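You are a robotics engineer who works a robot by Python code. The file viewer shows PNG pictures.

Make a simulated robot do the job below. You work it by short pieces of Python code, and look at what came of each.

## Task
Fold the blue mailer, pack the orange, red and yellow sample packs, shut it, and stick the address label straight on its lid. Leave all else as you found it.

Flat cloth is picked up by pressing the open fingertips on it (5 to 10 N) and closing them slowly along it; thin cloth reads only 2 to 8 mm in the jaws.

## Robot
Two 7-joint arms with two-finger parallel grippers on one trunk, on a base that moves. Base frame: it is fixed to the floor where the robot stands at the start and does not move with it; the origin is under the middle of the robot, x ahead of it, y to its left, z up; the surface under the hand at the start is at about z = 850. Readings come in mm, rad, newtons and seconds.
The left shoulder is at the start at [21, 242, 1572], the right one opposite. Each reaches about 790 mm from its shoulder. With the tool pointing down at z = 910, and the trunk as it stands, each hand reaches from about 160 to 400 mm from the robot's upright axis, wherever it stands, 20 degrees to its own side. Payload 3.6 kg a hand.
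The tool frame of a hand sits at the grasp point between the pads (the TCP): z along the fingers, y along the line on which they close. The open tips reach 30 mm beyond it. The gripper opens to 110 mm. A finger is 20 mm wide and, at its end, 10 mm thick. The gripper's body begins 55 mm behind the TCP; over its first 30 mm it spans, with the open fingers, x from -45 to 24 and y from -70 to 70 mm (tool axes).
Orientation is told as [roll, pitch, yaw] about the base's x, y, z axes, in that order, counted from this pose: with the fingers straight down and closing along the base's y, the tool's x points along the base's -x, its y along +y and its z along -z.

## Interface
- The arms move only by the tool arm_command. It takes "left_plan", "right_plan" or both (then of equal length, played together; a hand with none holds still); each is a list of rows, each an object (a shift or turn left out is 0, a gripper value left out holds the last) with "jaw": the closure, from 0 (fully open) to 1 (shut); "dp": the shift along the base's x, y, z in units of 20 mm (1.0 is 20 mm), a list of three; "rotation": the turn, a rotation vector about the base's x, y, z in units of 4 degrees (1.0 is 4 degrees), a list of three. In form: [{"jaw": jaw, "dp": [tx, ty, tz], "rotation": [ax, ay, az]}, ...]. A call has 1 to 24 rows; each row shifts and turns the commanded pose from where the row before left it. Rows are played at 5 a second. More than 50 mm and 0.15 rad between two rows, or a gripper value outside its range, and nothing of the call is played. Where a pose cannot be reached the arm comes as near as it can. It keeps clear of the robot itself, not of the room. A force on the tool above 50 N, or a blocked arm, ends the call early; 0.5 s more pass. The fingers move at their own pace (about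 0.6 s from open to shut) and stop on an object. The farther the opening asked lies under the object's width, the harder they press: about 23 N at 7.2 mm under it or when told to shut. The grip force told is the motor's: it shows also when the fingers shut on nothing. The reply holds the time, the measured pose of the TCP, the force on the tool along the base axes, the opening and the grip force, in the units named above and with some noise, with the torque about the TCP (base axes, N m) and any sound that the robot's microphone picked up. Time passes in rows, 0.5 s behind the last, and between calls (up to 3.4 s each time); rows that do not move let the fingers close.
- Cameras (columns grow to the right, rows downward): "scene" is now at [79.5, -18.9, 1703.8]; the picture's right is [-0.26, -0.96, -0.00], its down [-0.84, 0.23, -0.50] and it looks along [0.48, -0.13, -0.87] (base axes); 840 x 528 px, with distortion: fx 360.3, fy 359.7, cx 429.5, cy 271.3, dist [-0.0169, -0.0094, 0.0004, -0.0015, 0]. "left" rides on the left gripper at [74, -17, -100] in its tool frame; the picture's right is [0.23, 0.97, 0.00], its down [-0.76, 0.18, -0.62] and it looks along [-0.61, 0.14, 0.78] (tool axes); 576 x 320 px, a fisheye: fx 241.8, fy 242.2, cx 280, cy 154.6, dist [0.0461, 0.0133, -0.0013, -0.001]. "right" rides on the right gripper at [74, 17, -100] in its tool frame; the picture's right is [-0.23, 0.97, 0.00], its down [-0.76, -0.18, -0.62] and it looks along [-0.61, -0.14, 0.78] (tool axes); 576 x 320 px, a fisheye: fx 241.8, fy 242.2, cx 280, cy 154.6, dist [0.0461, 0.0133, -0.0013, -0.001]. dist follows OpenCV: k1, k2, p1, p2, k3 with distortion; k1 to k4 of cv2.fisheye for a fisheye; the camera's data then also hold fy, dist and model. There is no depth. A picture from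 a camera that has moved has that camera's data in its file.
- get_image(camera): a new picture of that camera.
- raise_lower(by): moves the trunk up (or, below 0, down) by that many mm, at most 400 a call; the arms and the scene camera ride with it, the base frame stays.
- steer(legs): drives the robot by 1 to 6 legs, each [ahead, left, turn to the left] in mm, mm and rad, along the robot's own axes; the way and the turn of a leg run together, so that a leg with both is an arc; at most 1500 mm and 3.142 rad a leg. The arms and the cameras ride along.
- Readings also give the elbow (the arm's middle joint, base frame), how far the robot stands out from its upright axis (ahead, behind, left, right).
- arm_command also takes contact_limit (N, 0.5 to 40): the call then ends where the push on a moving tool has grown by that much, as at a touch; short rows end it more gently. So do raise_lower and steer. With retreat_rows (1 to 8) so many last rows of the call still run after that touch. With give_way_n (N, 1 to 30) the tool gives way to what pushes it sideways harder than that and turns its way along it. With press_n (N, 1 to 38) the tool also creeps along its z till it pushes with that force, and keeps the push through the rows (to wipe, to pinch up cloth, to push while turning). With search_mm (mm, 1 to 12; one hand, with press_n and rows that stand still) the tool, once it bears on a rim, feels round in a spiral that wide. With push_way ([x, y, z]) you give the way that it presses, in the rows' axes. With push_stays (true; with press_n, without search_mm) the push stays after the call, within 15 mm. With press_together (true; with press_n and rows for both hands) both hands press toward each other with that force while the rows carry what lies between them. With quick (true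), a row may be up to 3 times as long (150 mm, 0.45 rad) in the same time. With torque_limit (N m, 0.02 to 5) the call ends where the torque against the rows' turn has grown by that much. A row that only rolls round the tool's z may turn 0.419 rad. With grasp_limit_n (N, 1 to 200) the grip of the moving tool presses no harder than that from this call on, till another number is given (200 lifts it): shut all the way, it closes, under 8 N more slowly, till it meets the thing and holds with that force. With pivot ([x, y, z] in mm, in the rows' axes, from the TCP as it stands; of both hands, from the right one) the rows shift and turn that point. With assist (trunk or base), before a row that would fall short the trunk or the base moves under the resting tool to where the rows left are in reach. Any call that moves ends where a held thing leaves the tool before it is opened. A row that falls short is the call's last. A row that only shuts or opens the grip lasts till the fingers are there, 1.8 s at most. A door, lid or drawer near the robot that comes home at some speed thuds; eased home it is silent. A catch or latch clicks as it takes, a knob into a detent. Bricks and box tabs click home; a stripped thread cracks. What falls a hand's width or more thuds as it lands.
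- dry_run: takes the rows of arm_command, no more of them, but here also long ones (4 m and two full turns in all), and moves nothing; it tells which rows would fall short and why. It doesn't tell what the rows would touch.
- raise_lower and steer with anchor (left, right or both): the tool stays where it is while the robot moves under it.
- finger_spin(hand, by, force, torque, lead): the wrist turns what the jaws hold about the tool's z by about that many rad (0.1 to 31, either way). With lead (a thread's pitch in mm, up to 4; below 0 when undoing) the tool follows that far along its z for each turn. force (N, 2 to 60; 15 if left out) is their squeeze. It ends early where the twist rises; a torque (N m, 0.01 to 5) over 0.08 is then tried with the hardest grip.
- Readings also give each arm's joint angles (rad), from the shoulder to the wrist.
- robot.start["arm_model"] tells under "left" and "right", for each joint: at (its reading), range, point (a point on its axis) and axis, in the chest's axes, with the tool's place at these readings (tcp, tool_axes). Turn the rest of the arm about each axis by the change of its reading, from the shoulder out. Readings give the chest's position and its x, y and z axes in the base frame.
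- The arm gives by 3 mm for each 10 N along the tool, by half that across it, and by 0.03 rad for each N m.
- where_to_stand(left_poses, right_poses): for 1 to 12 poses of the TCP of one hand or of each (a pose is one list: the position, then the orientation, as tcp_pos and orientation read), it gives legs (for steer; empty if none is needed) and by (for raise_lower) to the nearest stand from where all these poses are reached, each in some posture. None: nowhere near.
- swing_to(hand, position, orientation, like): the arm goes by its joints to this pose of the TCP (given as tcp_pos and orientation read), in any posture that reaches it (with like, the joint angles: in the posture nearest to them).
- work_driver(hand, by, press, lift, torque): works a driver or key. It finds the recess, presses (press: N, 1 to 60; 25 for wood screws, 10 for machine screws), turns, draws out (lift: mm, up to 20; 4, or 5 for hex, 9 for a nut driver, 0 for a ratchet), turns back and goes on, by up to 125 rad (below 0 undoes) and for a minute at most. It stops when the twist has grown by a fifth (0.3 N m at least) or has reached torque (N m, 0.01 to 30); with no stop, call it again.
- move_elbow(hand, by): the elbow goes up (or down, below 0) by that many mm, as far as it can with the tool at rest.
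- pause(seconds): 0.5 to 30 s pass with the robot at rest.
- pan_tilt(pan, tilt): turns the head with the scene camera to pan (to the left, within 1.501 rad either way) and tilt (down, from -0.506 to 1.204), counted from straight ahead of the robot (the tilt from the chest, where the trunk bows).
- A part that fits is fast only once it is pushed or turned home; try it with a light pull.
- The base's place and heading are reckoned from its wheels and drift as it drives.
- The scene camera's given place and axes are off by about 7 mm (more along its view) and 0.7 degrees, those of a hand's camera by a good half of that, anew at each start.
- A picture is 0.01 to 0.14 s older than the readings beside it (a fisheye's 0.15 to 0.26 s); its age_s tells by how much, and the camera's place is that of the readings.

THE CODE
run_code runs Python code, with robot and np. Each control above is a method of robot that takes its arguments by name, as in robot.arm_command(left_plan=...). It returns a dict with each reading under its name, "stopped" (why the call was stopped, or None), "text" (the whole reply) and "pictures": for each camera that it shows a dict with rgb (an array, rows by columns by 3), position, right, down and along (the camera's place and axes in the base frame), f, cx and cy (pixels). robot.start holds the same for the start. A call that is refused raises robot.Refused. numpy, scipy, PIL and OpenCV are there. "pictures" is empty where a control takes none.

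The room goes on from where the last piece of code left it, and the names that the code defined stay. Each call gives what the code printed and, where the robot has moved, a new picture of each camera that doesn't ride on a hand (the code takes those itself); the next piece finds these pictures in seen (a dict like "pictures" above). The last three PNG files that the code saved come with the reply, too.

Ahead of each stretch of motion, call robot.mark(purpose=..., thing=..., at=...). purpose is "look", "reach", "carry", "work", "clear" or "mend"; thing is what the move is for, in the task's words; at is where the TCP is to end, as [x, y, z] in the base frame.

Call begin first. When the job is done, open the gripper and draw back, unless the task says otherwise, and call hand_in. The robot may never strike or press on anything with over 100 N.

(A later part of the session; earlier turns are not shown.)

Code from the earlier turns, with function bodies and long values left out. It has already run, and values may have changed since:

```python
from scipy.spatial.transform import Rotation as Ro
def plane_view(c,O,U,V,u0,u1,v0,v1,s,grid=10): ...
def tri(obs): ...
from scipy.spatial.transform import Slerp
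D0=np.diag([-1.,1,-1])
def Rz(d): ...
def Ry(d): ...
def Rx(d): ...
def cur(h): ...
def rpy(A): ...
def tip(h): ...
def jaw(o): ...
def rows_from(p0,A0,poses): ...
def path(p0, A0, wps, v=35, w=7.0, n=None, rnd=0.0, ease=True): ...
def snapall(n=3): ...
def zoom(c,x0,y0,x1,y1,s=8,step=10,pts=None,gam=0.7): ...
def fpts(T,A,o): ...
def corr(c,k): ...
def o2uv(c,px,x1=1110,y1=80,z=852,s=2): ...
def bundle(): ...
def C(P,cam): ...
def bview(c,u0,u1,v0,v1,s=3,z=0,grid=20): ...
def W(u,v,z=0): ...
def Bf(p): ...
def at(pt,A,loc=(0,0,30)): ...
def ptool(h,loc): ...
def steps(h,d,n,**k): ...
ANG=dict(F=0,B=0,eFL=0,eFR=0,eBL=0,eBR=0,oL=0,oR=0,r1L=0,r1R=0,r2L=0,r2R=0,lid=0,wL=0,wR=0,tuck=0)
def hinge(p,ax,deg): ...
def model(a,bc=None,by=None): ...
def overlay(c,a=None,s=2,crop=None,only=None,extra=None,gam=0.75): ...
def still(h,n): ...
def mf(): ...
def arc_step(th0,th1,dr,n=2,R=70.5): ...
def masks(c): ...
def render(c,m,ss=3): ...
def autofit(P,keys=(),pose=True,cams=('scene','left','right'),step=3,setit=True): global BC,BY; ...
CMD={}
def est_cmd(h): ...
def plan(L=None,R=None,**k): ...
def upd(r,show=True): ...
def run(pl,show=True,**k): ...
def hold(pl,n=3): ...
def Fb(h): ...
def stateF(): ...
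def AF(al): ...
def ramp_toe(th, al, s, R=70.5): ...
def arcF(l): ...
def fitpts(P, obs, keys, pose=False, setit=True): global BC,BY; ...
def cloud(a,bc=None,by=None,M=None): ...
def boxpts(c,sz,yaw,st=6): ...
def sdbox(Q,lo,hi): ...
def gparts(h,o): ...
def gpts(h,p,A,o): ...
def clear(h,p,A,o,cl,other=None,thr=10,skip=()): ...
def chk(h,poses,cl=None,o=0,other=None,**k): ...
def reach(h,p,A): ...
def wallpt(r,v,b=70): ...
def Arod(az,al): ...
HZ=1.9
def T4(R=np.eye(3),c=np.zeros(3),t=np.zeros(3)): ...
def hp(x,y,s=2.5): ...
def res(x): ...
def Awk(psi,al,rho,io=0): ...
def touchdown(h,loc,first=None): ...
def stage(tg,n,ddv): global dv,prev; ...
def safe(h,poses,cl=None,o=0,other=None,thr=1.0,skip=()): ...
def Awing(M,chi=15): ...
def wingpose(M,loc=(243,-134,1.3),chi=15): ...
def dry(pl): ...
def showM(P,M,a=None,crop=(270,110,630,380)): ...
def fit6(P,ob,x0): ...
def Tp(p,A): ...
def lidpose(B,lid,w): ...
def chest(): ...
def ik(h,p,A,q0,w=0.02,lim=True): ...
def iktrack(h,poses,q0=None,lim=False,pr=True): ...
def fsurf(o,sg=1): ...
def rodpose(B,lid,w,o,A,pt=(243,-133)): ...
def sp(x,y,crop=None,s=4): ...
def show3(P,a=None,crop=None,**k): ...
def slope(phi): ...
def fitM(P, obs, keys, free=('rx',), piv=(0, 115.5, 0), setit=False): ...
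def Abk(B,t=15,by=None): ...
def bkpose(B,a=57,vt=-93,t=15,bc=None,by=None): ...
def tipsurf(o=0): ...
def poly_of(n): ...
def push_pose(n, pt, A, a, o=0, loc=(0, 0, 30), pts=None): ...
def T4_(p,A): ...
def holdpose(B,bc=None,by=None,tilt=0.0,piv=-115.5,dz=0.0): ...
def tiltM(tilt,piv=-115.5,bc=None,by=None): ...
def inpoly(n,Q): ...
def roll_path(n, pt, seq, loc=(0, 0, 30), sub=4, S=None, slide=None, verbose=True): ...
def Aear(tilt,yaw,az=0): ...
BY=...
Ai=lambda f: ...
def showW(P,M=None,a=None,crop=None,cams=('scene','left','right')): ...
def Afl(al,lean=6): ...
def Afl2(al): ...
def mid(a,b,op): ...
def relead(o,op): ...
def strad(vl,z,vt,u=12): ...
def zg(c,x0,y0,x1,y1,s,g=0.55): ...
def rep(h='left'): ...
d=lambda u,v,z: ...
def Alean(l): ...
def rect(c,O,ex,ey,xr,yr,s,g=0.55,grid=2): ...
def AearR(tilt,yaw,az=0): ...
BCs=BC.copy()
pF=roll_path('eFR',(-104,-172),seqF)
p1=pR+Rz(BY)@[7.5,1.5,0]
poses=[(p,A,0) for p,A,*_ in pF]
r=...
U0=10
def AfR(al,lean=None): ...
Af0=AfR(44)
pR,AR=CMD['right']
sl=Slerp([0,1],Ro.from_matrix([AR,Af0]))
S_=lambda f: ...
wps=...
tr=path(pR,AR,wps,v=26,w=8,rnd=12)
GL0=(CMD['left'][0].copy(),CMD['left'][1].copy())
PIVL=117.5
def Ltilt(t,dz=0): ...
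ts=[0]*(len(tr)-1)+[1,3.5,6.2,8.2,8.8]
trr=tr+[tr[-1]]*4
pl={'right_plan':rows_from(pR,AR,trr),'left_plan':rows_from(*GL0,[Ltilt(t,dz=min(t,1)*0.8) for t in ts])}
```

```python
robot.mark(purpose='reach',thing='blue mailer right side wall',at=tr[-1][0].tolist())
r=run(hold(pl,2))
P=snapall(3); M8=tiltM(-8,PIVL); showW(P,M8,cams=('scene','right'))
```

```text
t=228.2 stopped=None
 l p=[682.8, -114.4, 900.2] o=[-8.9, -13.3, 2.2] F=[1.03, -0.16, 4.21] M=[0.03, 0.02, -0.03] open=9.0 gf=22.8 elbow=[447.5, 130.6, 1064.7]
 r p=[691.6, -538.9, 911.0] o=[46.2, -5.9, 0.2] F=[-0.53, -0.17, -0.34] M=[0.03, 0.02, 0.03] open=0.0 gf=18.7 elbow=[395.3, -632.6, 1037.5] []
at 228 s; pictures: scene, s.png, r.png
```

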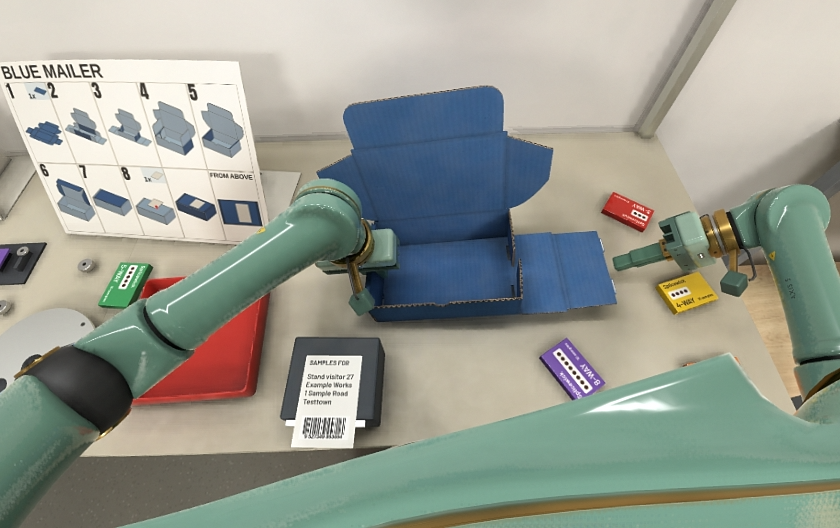

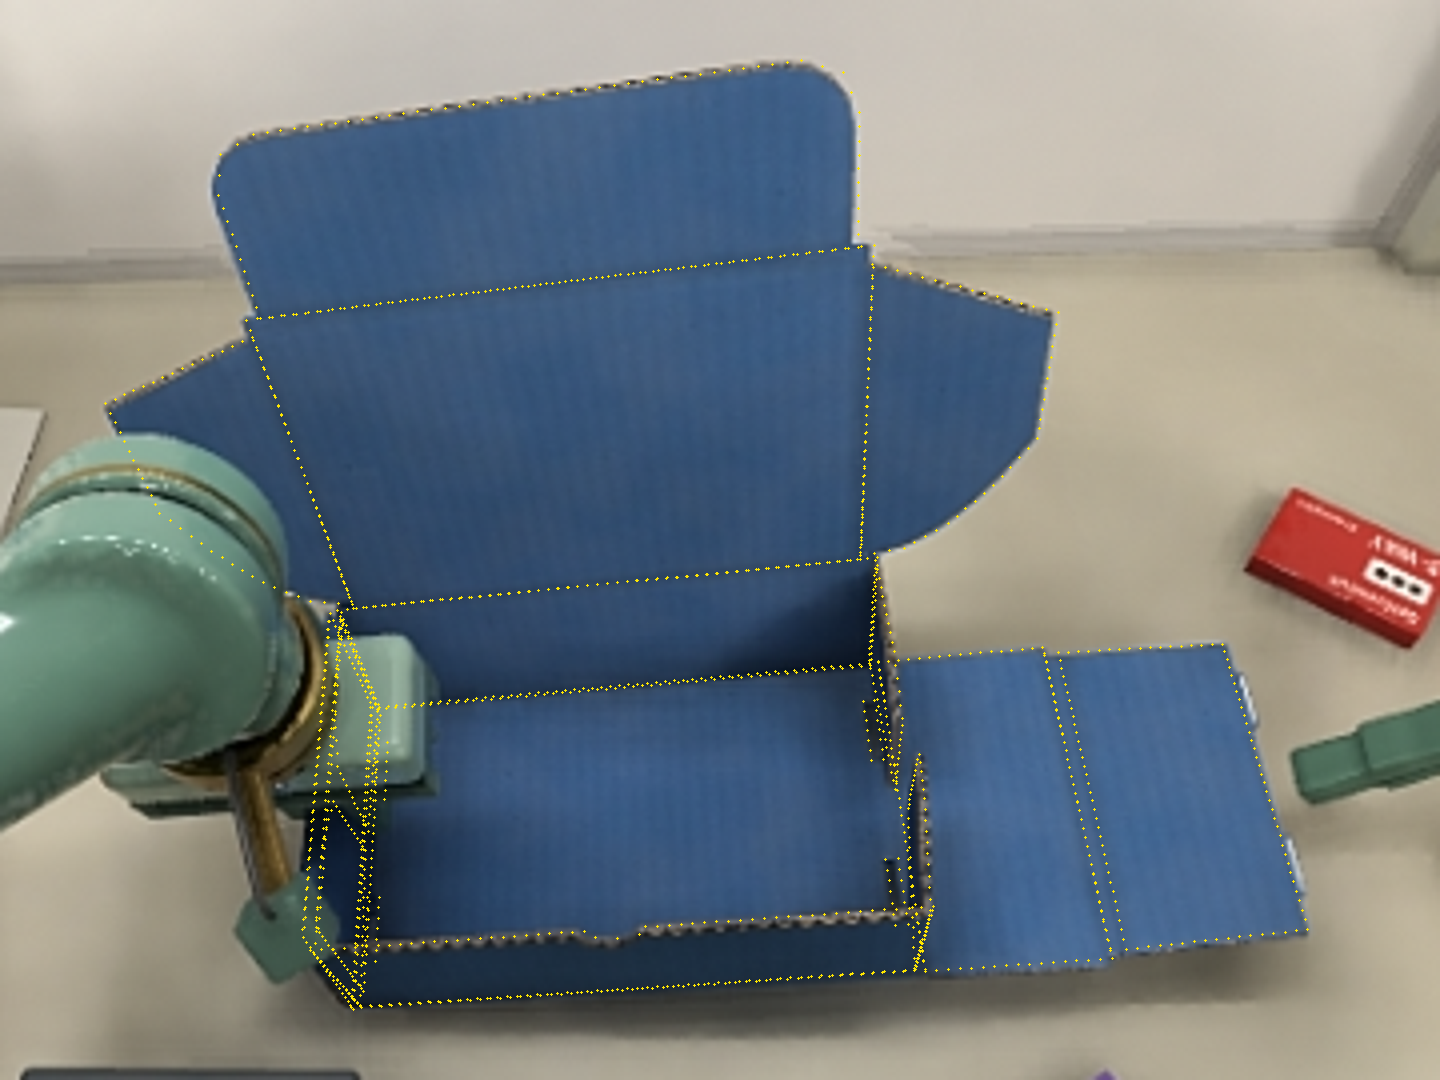

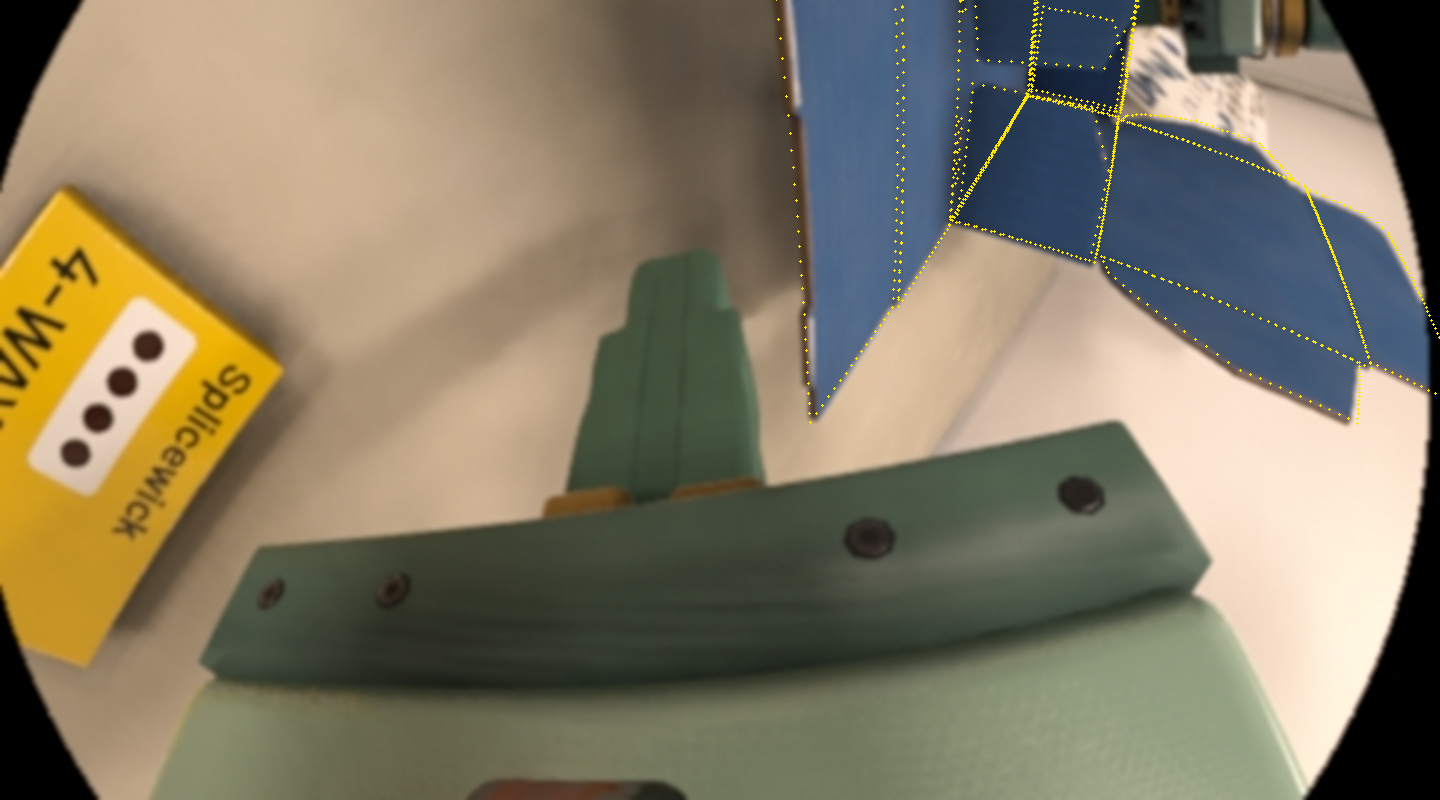

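```python
seq1=[(dict(oR=o,r1R=r_,r2R=r_),AfR(al)) for o,r_,al in[(16,5,44),(26,5,44),(37,4,44),(50,4,44)]]
f1=roll_path('iR',(U0,-262),seq1,loc=(0,10,7))
ent=[(at(W(U0,v,z),Af0),Af0,0) for v,z in[(-273,36),(-261,32.5),(-249,30)]]
safe('right',ent,cloud(ANG,M=M8),thr=6)
pl0=path(*ent[-1][:2],[f1[0][:3]],n=5); pl1=path(*f1[0][:2],[o[:3] for o in f1[1:4]],v=17)
psr=ent+pl0+pl1
ts=[8.8,8.8,8.8,7.2,4.6,2.0,0,-1.2,-2]; ts+=[-2]*(len(psr)-len(ts))
psl=[Ltilt(t,dz=np.clip(t,0,1)*0.8) for t in ts]
safe('right',psr,{},thr=8)
pl={'right_plan':rows_from(*CMD['right'],psr),'left_plan':rows_from(*CMD['left'],psl)}
print(len(psr),Bf(f1[0][0]+Af0@[0,0,30]))
if dry(pl):
    robot.mark(purpose='work',thing='blue mailer right side wall',at=f1[-1][0].tolist())
    r=run(hold(pl,1)); ANG.update(f1[3][3])
    P=snapall(3); showW(P,cams=('scene','right'))
```

```text
{'oR': 16, 'r1R': 5, 'r2R': 5} tip [  12. -243.   29.] q [  20. -261.] c [-10.  10.   8.]
{'oR': 26, 'r1R': 5, 'r2R': 5} tip [  12. -233.   52.] q [  20. -261.] c [-10.  10.   8.]
{'oR': 37, 'r1R': 4, 'r2R': 4} tip [  12. -218.   72.] q [  21. -242.] c [-10.  10.  27.]
{'oR': 50, 'r1R': 4, 'r2R': 4} tip [  12. -198.   92.] q [  22. -240.] c [-10.  10.  30.]
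  right 2 ['f+/iR 0', 't+/iR 6']
14 [  12.42198099 -243.33668224   28.73476438]
14 rows: every row is in reach
t=231.4 stopped=None
 l p=[683.7, -123.9, 899.8] o=[0.9, -13.3, 0.4] F=[0.8, 1.3, 3.5] M=[-0.51, -0.41, -0.01] open=9.0 gf=23.0 elbow=[464.8, 104.5, 1069.8]
 r p=[696.0, -456.3, 963.4] o=[46.1, -5.7, 0.7] F=[1.1, -1.0, -1.0] M=[-0.02, -0.03, -0.02] open=0.0 gf=17.8 elbow=[404.3, -628.8, 1035.0] []
at 231 s; pictures: scene, s.png, r.png
```

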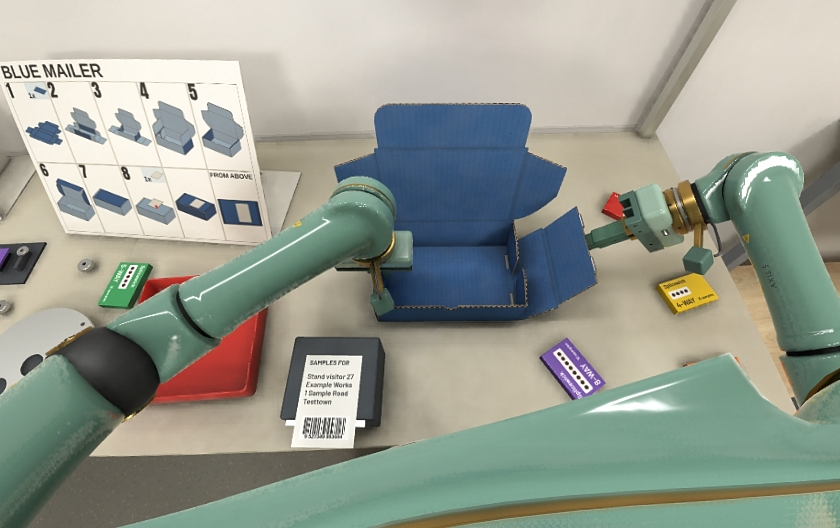

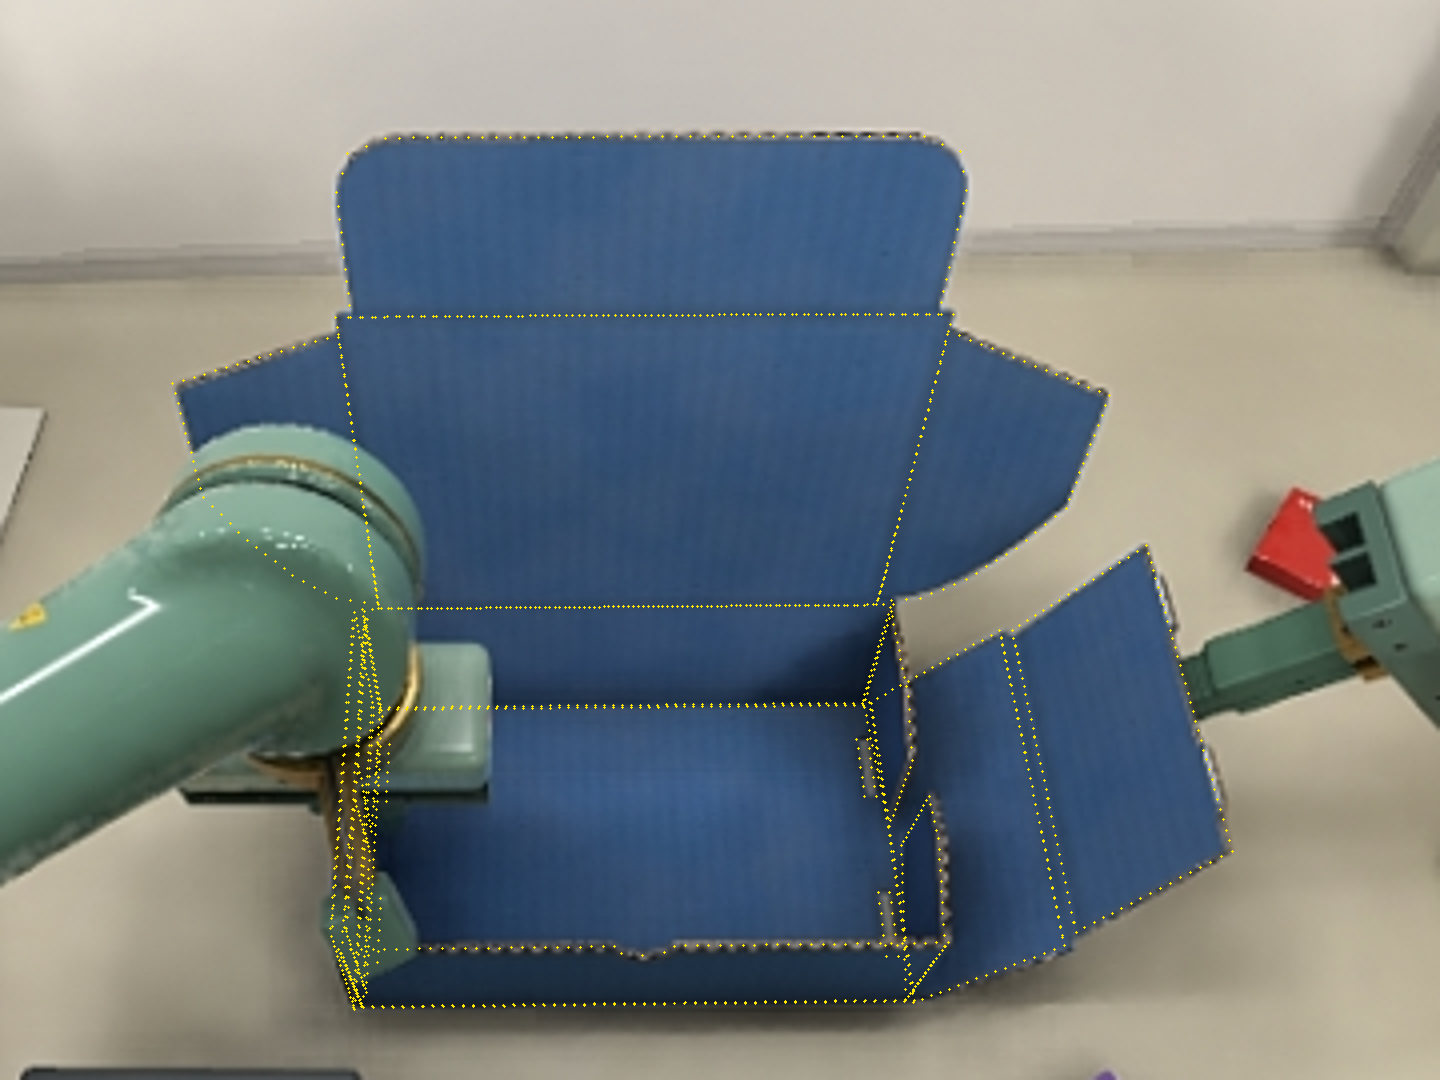

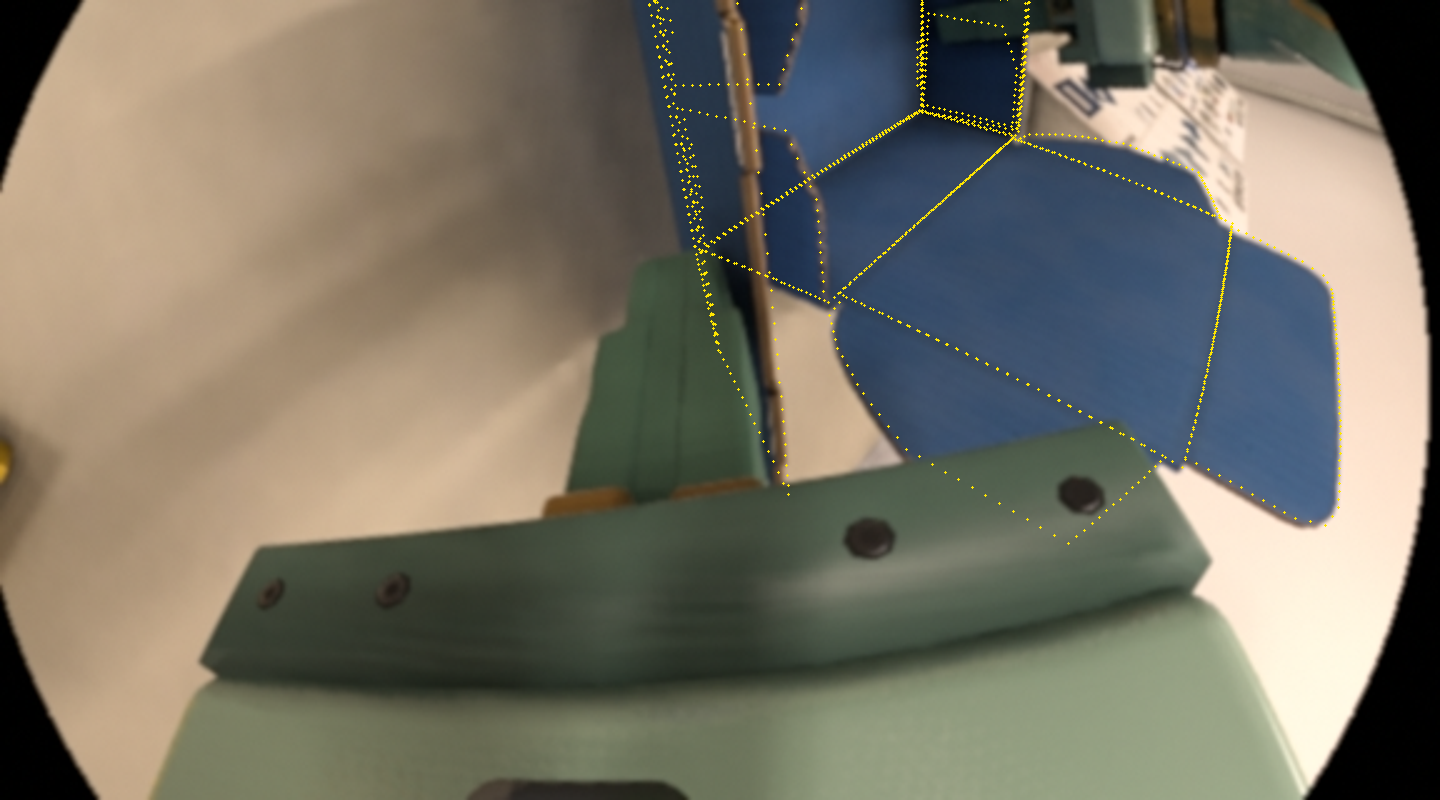

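```python
SR=fsurf(0,1)
tab=[(50,4,4,44),(63,4,4,46),(76,4,4,50),(88,4,4,56),(91,16,12,60),(91,38,8,67),(91,58,7,76),(91,78,7,86),(90,93,7,90),(90,108,8,90),(90,108,26,90),(90,104,45,90),(90,98,64,90),(90,93,78,90)]
seq=[(dict(oR=o,r1R=r1,r2R=r2,eFR=max(85,min(90,o)),eBR=max(88,min(90,o))),AfR(al)) for o,r1,r2,al in tab]
sl_=[(0,-3,0),(0,-3,0),(0,-2,0)]+[(0,0.5,0)]*10
g2=roll_path('iR',(U0+2,-240.5),seq,loc=(0,10,30),S=SR,slide=sl_)
def lead2(o,op): return (o[0]-o[1]@[0,op/2,0],o[1],op)     # o has shut jaws; keep the leading pad where it is
def midR(a,b):
    return ((a[0]+a[1]@[0,0,30]+b[0]+b[1]@[0,0,30])/2-Slerp([0,1],Ro.from_matrix([a[1],b[1]]))([0.5])[0].as_matrix()@[0,0,30],Slerp([0,1],Ro.from_matrix([a[1],b[1]]))([0.5])[0].as_matrix())
ps=path(*CMD['right'],[o[:3] for o in g2[1:6]],v=15)
ps2=[lead2(midR(g2[5],g2[6]),12),lead2(g2[6],26),lead2(midR(g2[6],g2[7]),42),lead2(g2[7],56),lead2(g2[8],60)]
for p,A,o in ps2: print(o,'lead',Bf(p+A@[0,o/2,30]).round(1),'trail',Bf(p+A@[0,-o/2,30]).round(1))
chk('right',[g2[i][:3] for i in range(1,6)]+[ps2[1],ps2[3],ps2[4]],[cloud(g2[i][3]) for i in range(1,9)],thr=8,skip=[('f+','iR'),('t+','iR')],other=('left',*cur('left'),9))
pl={'right_plan':rows_from(*CMD['right'],ps+ps2)}
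print([round(np.linalg.norm(r_['rotation'])*4,1) for r_ in pl['right_plan']],[round(np.linalg.norm(r_['dp'])*20) for r_ in pl['right_plan']]); dry(pl)
```

```text
{'oR': 50, 'r1R': 4, 'r2R': 4, 'eFR': 85, 'eBR': 88} tip [  13. -199.   93.] q [  22. -241.] c [-10.  10.  30.]
{'oR': 63, 'r1R': 4, 'r2R': 4, 'eFR': 85, 'eBR': 88} tip [  13. -176.  111.] q [  21. -244.] c [-9. 10. 30.]
{'oR': 76, 'r1R': 4, 'r2R': 4, 'eFR': 85, 'eBR': 88} tip [  13. -149.  124.] q [  16. -247.] c [-4. 10. 30.]
{'oR': 88, 'r1R': 4, 'r2R': 4, 'eFR': 88, 'eBR': 88} tip [  13. -122.  129.] q [   8. -248.] c [ 4. 10. 30.]
{'oR': 91, 'r1R': 16, 'r2R': 12, 'eFR': 90, 'eBR': 90} tip [ 13. -97. 123.] q [   3. -247.] c [ 9. 10. 30.]
{'oR': 91, 'r1R': 38, 'r2R': 8, 'eFR': 90, 'eBR': 90} tip [ 12. -82. 113.] q [   2. -246.] c [10. 10. 30.]
{'oR': 91, 'r1R': 58, 'r2R': 7, 'eFR': 90, 'eBR': 90} tip [ 12. -71.  99.] q [   2. -246.] c [10. 10. 30.]
{'oR': 91, 'r1R': 78, 'r2R': 7, 'eFR': 90, 'eBR': 90} tip [ 12. -66.  81.] q [   2. -240.] c [10.  5. 30.]
{'oR': 90, 'r1R': 93, 'r2R': 7, 'eFR': 90, 'eBR': 90} tip [ 12. -68.  69.] q [   2. -235.] c [10.  0. 30.]
{'oR': 90, 'r1R': 108, 'r2R': 8, 'eFR': 90, 'eBR': 90} tip [ 12. -72.  57.] q [   2. -234.] c [10.  0. 30.]
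{'oR': 90, 'r1R': 108, 'r2R': 26, 'eFR': 90, 'eBR': 90} tip [ 12. -79.  46.] q [   2. -234.] c [10.  0. 30.]
{'oR': 90, 'r1R': 104, 'r2R': 45, 'eFR': 90, 'eBR': 90} tip [ 12. -87.  40.] q [   2. -233.] c [10.  0. 30.]
{'oR': 90, 'r1R': 98, 'r2R': 64, 'eFR': 90, 'eBR': 90} tip [ 12. -95.  37.] q [   4. -233.] c [ 9.  0. 30.]
{'oR': 90, 'r1R': 93, 'r2R': 78, 'eFR': 90, 'eBR': 90} tip [  12. -101.   36.] q [   5. -232.] c [ 7.  0. 30.]
12 lead [ 12.4 -76.6 105.9] trail [ 12.8 -88.  102.1]
26 lead [ 12.3 -71.3  98.6] trail [ 13.1 -96.5  92.4]
42 lead [ 12.2 -68.8  89.8] trail [  13.1 -110.3   83.3]
56 lead [ 12.1 -66.2  80.9] trail [  12.6 -122.1   77. ]
60 lead [ 12.  -67.9  69.3] trail [  12.  -127.9   69.3]
  right 3 ['f-/iR 7']
  right 4 ['f-/iR 5']
  right 5 ['f-/iR 8']
  right 6 ['f-/oR 8', 'f-/rR 8']
[np.float64(0.5), np.float64(0.9), np.float64(1.2), np.float64(1.8), np.float64(1.8), np.float64(2.8), np.float64(2.8), np.float64(2.1), np.float64(2.0), np.float64(4.6), np.float64(2.7), np.float64(4.5), np.float64(4.5), np.float64(5.0), np.float64(5.0), np.float64(4.0)] [8, 14, 14, 14, 14, 14, 14, 14, 14, 14, 8, 9, 8, 9, 8, 10]
16 rows: every row is in reach
at 231 s; pictures: scene
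```

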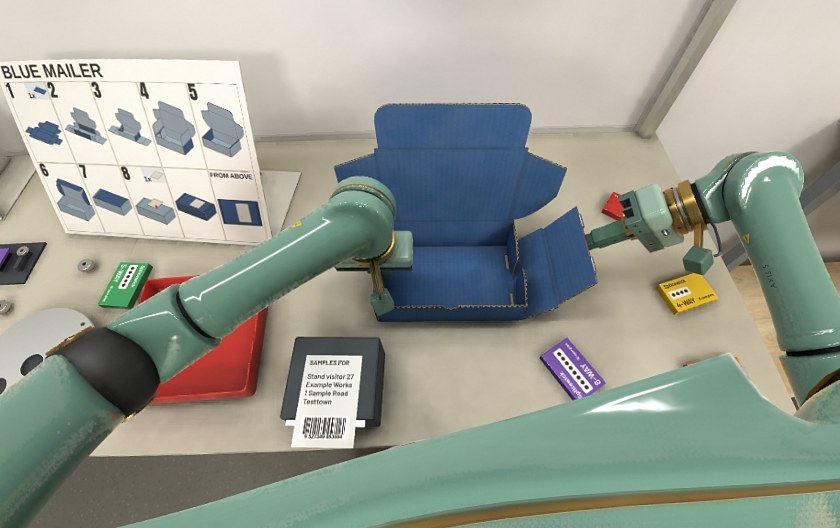

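```python
robot.mark(purpose='work',thing='blue mailer right inner wall',at=ps2[-1][0].tolist())
r=run(hold(pl,2)); ANG.update(g2[8][3])
P=snapall(3); showW(P); rep('right')
```

```text
t=235.1 stopped=None
 l p=[683.6, -124.0, 899.7] o=[0.9, -13.3, 0.4] F=[1.54, -0.45, 4.78] M=[-0.45, -0.15, -0.05] open=9.0 gf=22.6 elbow=[463.7, 102.6, 1067.8]
 r p=[690.7, -331.3, 952.5] o=[0.1, -9.7, 0.7] F=[1.88, 2.82, 8.75] M=[0.05, -0.03, 0.02] open=60.7 gf=0.5 elbow=[533.4, -579.9, 1055.2] []
lead [ 12.8 -65.2  72.7] trail [  13.  -125.9   72.6] cmd [ 12.  -97.9  69.3]
at 235 s; pictures: scene, s.png, l.png, r.png
```

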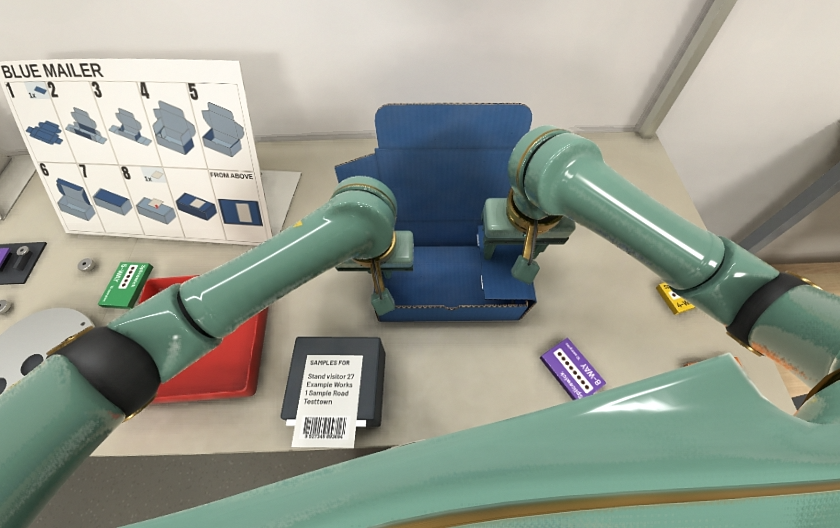

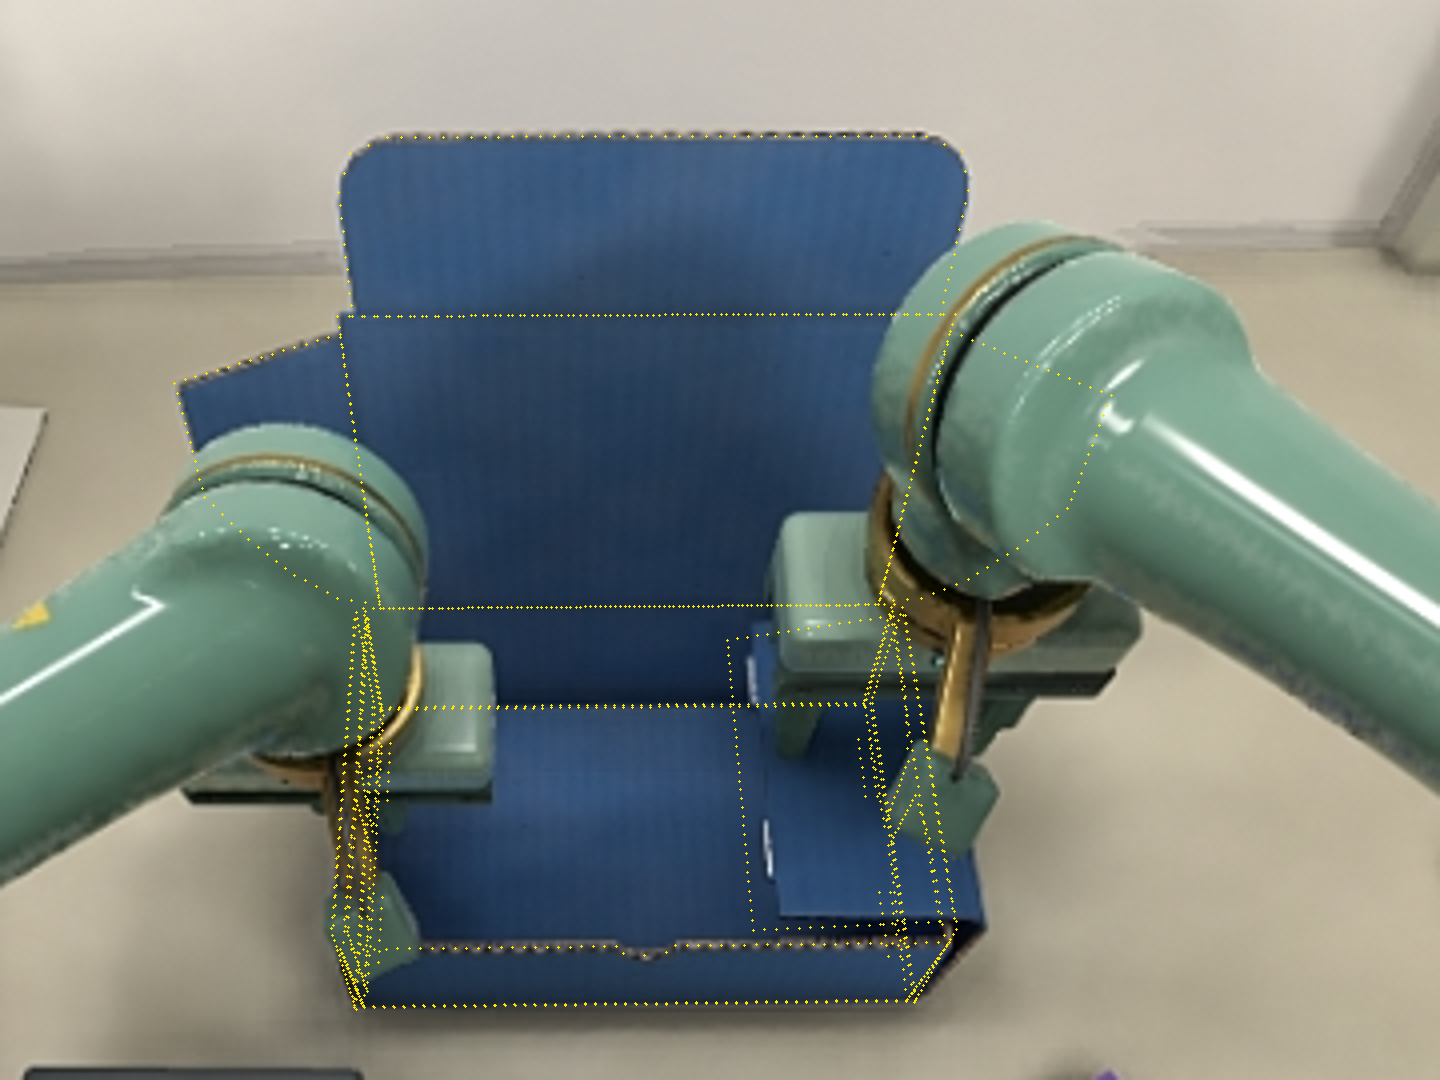

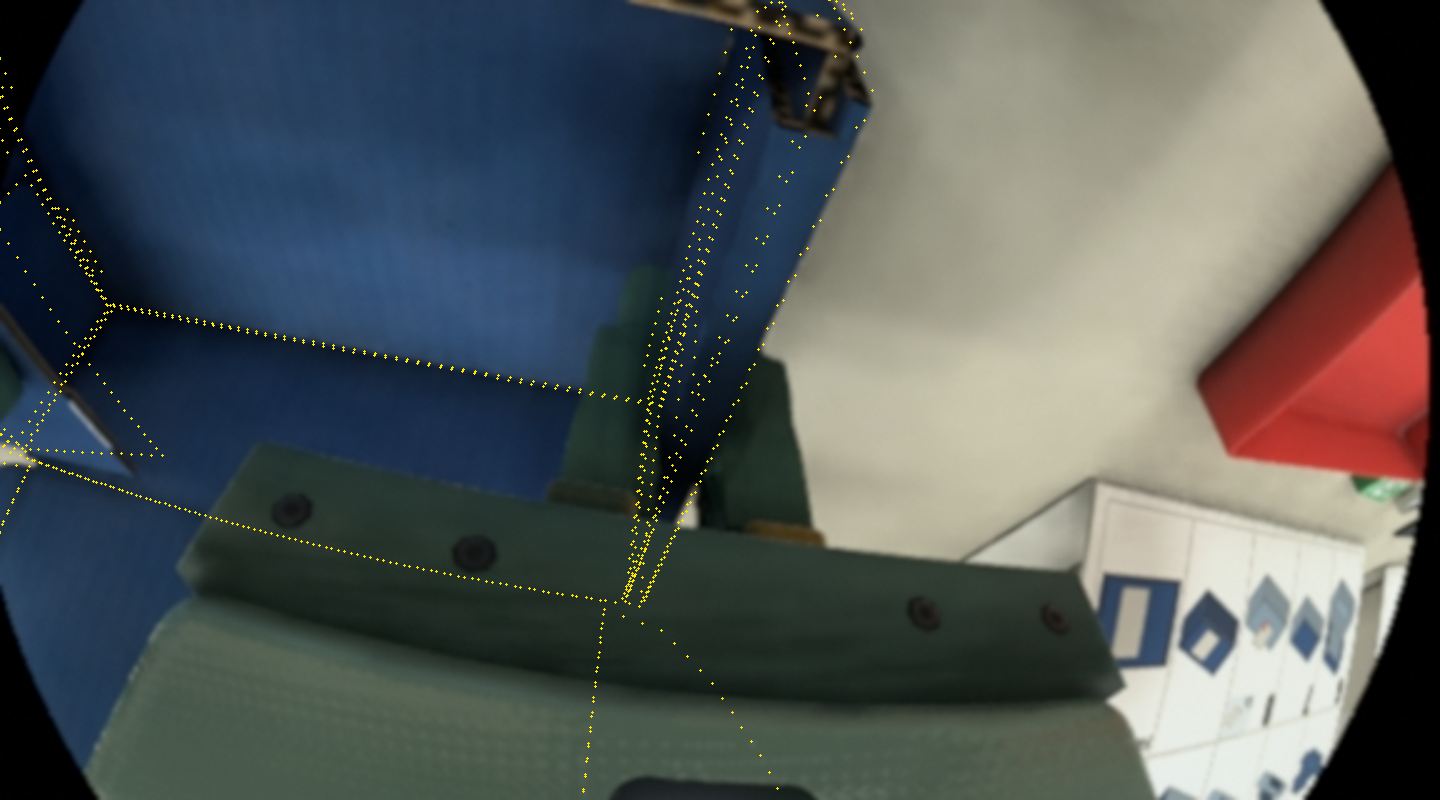

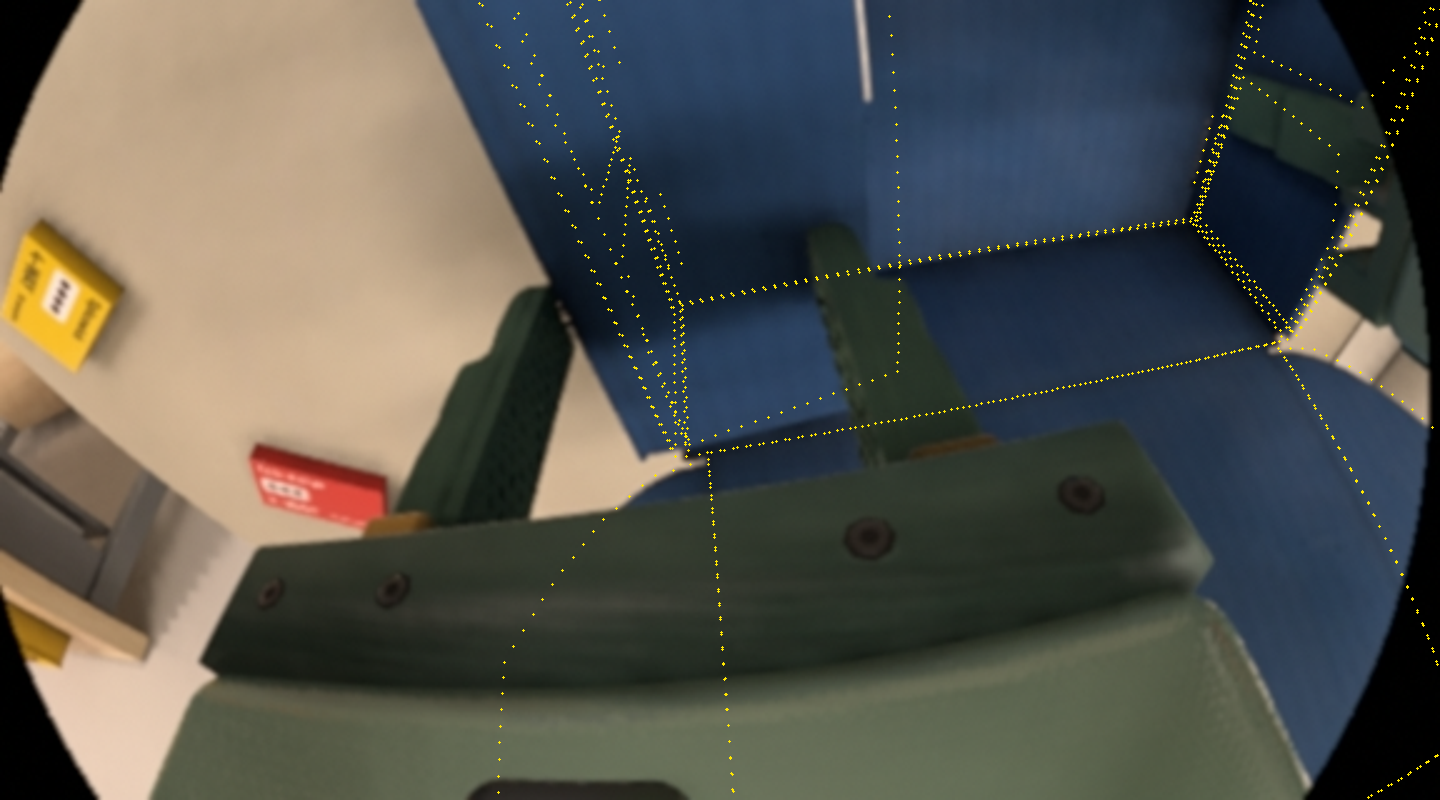

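```python
obs=[('scene',sp(781,914),'iR',(-68,-262)),('scene',sp(753,625),'iR',(68,-262)),('scene',sp(983,928),'oR',(-74.5,-187)),('right',hp(644,460),'oR',(74.5,-187)),
('right',hp(416,0),'oR',(-74,-187),(74,-187)),('right',hp(866,200),'iR',(-68,-262),(68,-262)),('left',hp(133,474),'iR',(68,-262)),('right',hp(790,424),'iR',(71,-193),(68,-262)),('scene',sp(880,918),'iR',(-71,-193),(-68,-262))]
ANG.update(oR=82,r1R=93,r2R=7)
a,M=fitM(P,obs,['oR','r1R','r2R'],free=())
model(a)
for n,q in(('oR',(0,-187)),('rR',(0,-193)),('iR',(0,-262))): print(n,Bf((model.TM[n]@[*q,HZ,1])[:3]).round(1))
print(HZ, Bf(ptool('right',(10,30.3,30))), (np.linalg.inv(model.TM['iR'])@np.r_[ptool('right',(10,30.3,30)),1]).round(1))
showW(P,a=a,cams=('right',)); zg(P['scene'],470,280,550,330,16).save('s.png')
```

```text
fit {} {'oR': 81.8, 'r1R': 74.1, 'r2R': 28.7} [ 0.3  1.4 -0.   0.5  0.5  0.4 -0.5 -0.2  1.   0.6 -2.3 -0.   0.8  0.2]
oR [  -0.  -125.7   72.7]
rR [  -0.  -120.2   75.1]
iR [ -0.  -51.5  69.6]
1.9 [  2.97866927 -65.30999904  71.00041903] [   3.  -248.1    1.6    1. ]
at 235 s; pictures: r.png, s.png
```

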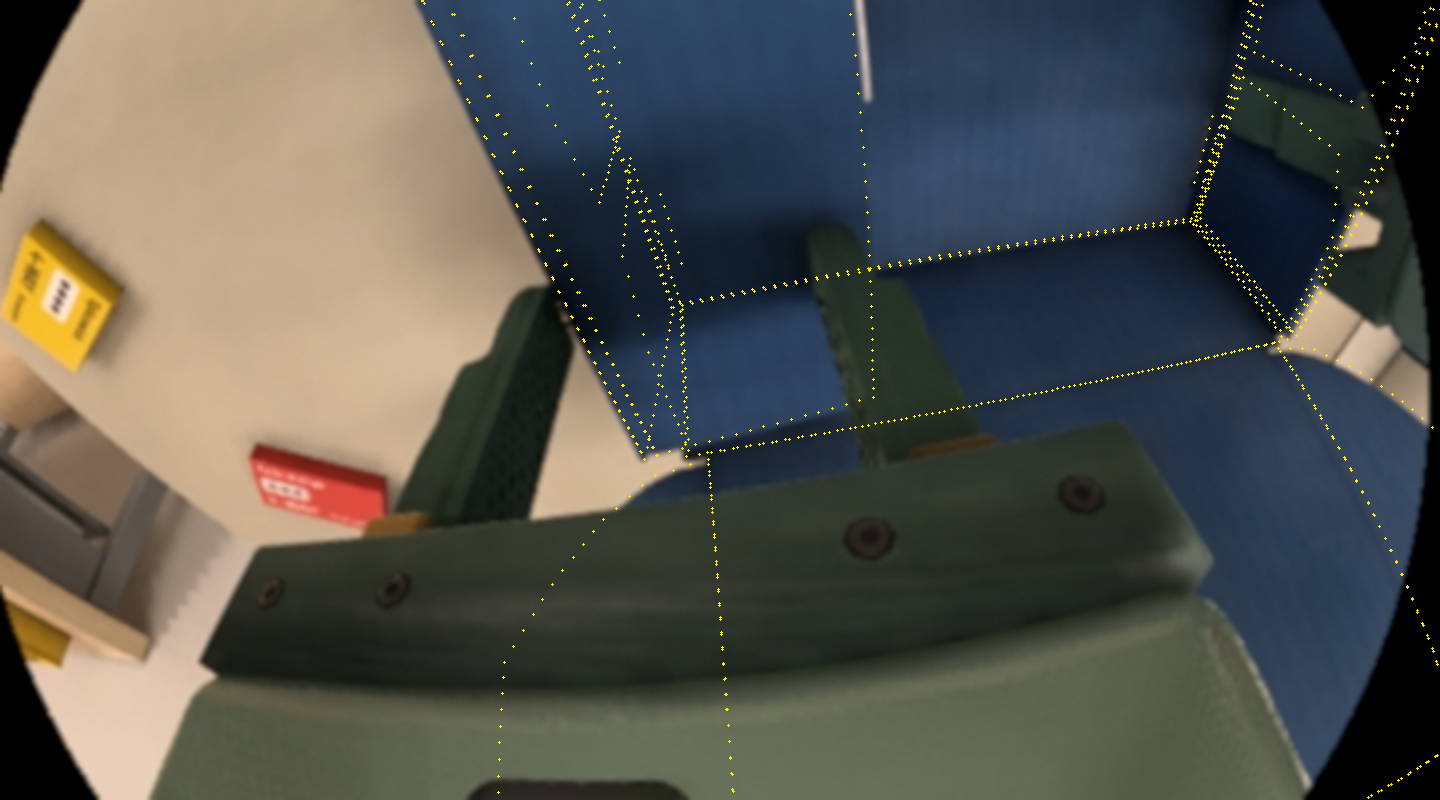

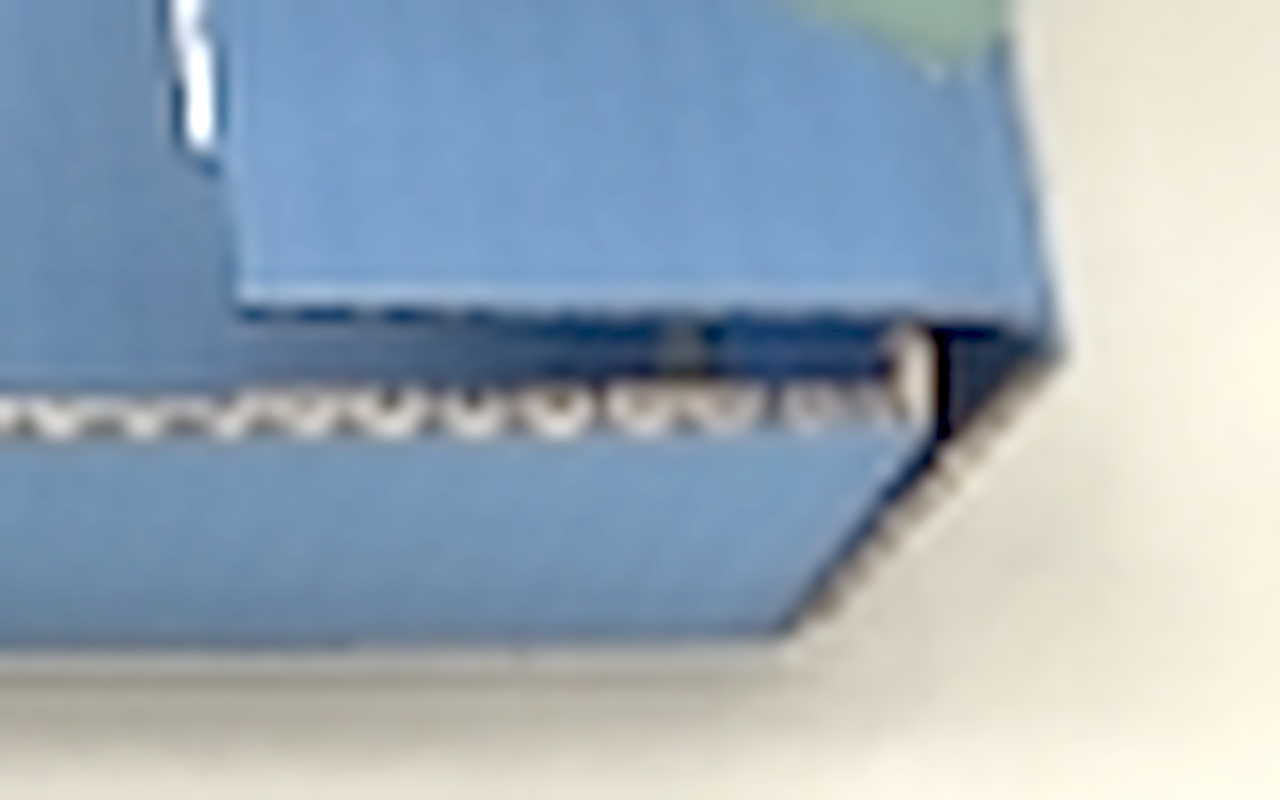

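```python
ANG.update(a)
def stradR(vl,z,o,al=90,lean=9,u=12):
    A=AfR(al,lean); return (at(W(u,vl,z),A,(0,o/2,30)),A,o)
ps=[stradR(-66,72.5,66,88),stradR(-66,72.5,66,84),stradR(-63,72.5,63,84),stradR(-58.5,72,62,84),stradR(-55.5,70.5,61.5,86),stradR(-56,66,61,89)]
for p,A,o in ps: print(o,'lead',Bf(p+A@[0,o/2,30]).round(1),'trail',Bf(p+A@[0,-o/2,30]).round(1))
pl={'right_plan':rows_from(*CMD['right'],ps)}
if dry(pl):
    robot.mark(purpose='work',thing='blue mailer right inner wall',at=ps[-1][0].tolist())
    r=run(hold(pl,2)); ANG.update(oR=90,r1R=80,r2R=22)
    P=snapall(3); showW(P,cams=('scene','right')); rep('right'); zg(P['scene'],470,280,550,330,16).save('l.png')
```

```text
66 lead [ 12.  -66.   72.5] trail [  12.4 -132.    70.2]
66 lead [ 12.  -66.   72.5] trail [  13.1 -131.6   65.7]
63 lead [ 12.  -63.   72.5] trail [  13.  -125.7   66. ]
62 lead [ 12.  -58.5  72. ] trail [  13.  -120.2   65.6]
61.5 lead [ 12.  -55.5  70.5] trail [  12.7 -116.9   66.3]
61 lead [ 12. -56.  66.] trail [  12.2 -117.    64.9]
6 rows: every row is in reach
t=236.8 stopped=None
 l p=[683.5, -124.1, 899.7] o=[0.9, -13.3, 0.4] F=[-1.16, 1.01, 5.06] M=[-0.47, -0.16, -0.04] open=9.0 gf=23.0 elbow=[465.5, 104.9, 1069.2]
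 r p=[689.5, -323.8, 945.5] o=[0.8, -9.3, 0.7] F=[1.42, -0.63, 2.3] M=[0.02, -0.04, -0.06] open=61.2 gf=0.5 elbow=[531.7, -572.1, 1049.8] []
lead [ 11.4 -57.1  66. ] trail [  11.7 -118.3   65.2] cmd [ 12.1 -86.5  65.5]
at 237 s; pictures: scene, s.png, r.png, l.png
```

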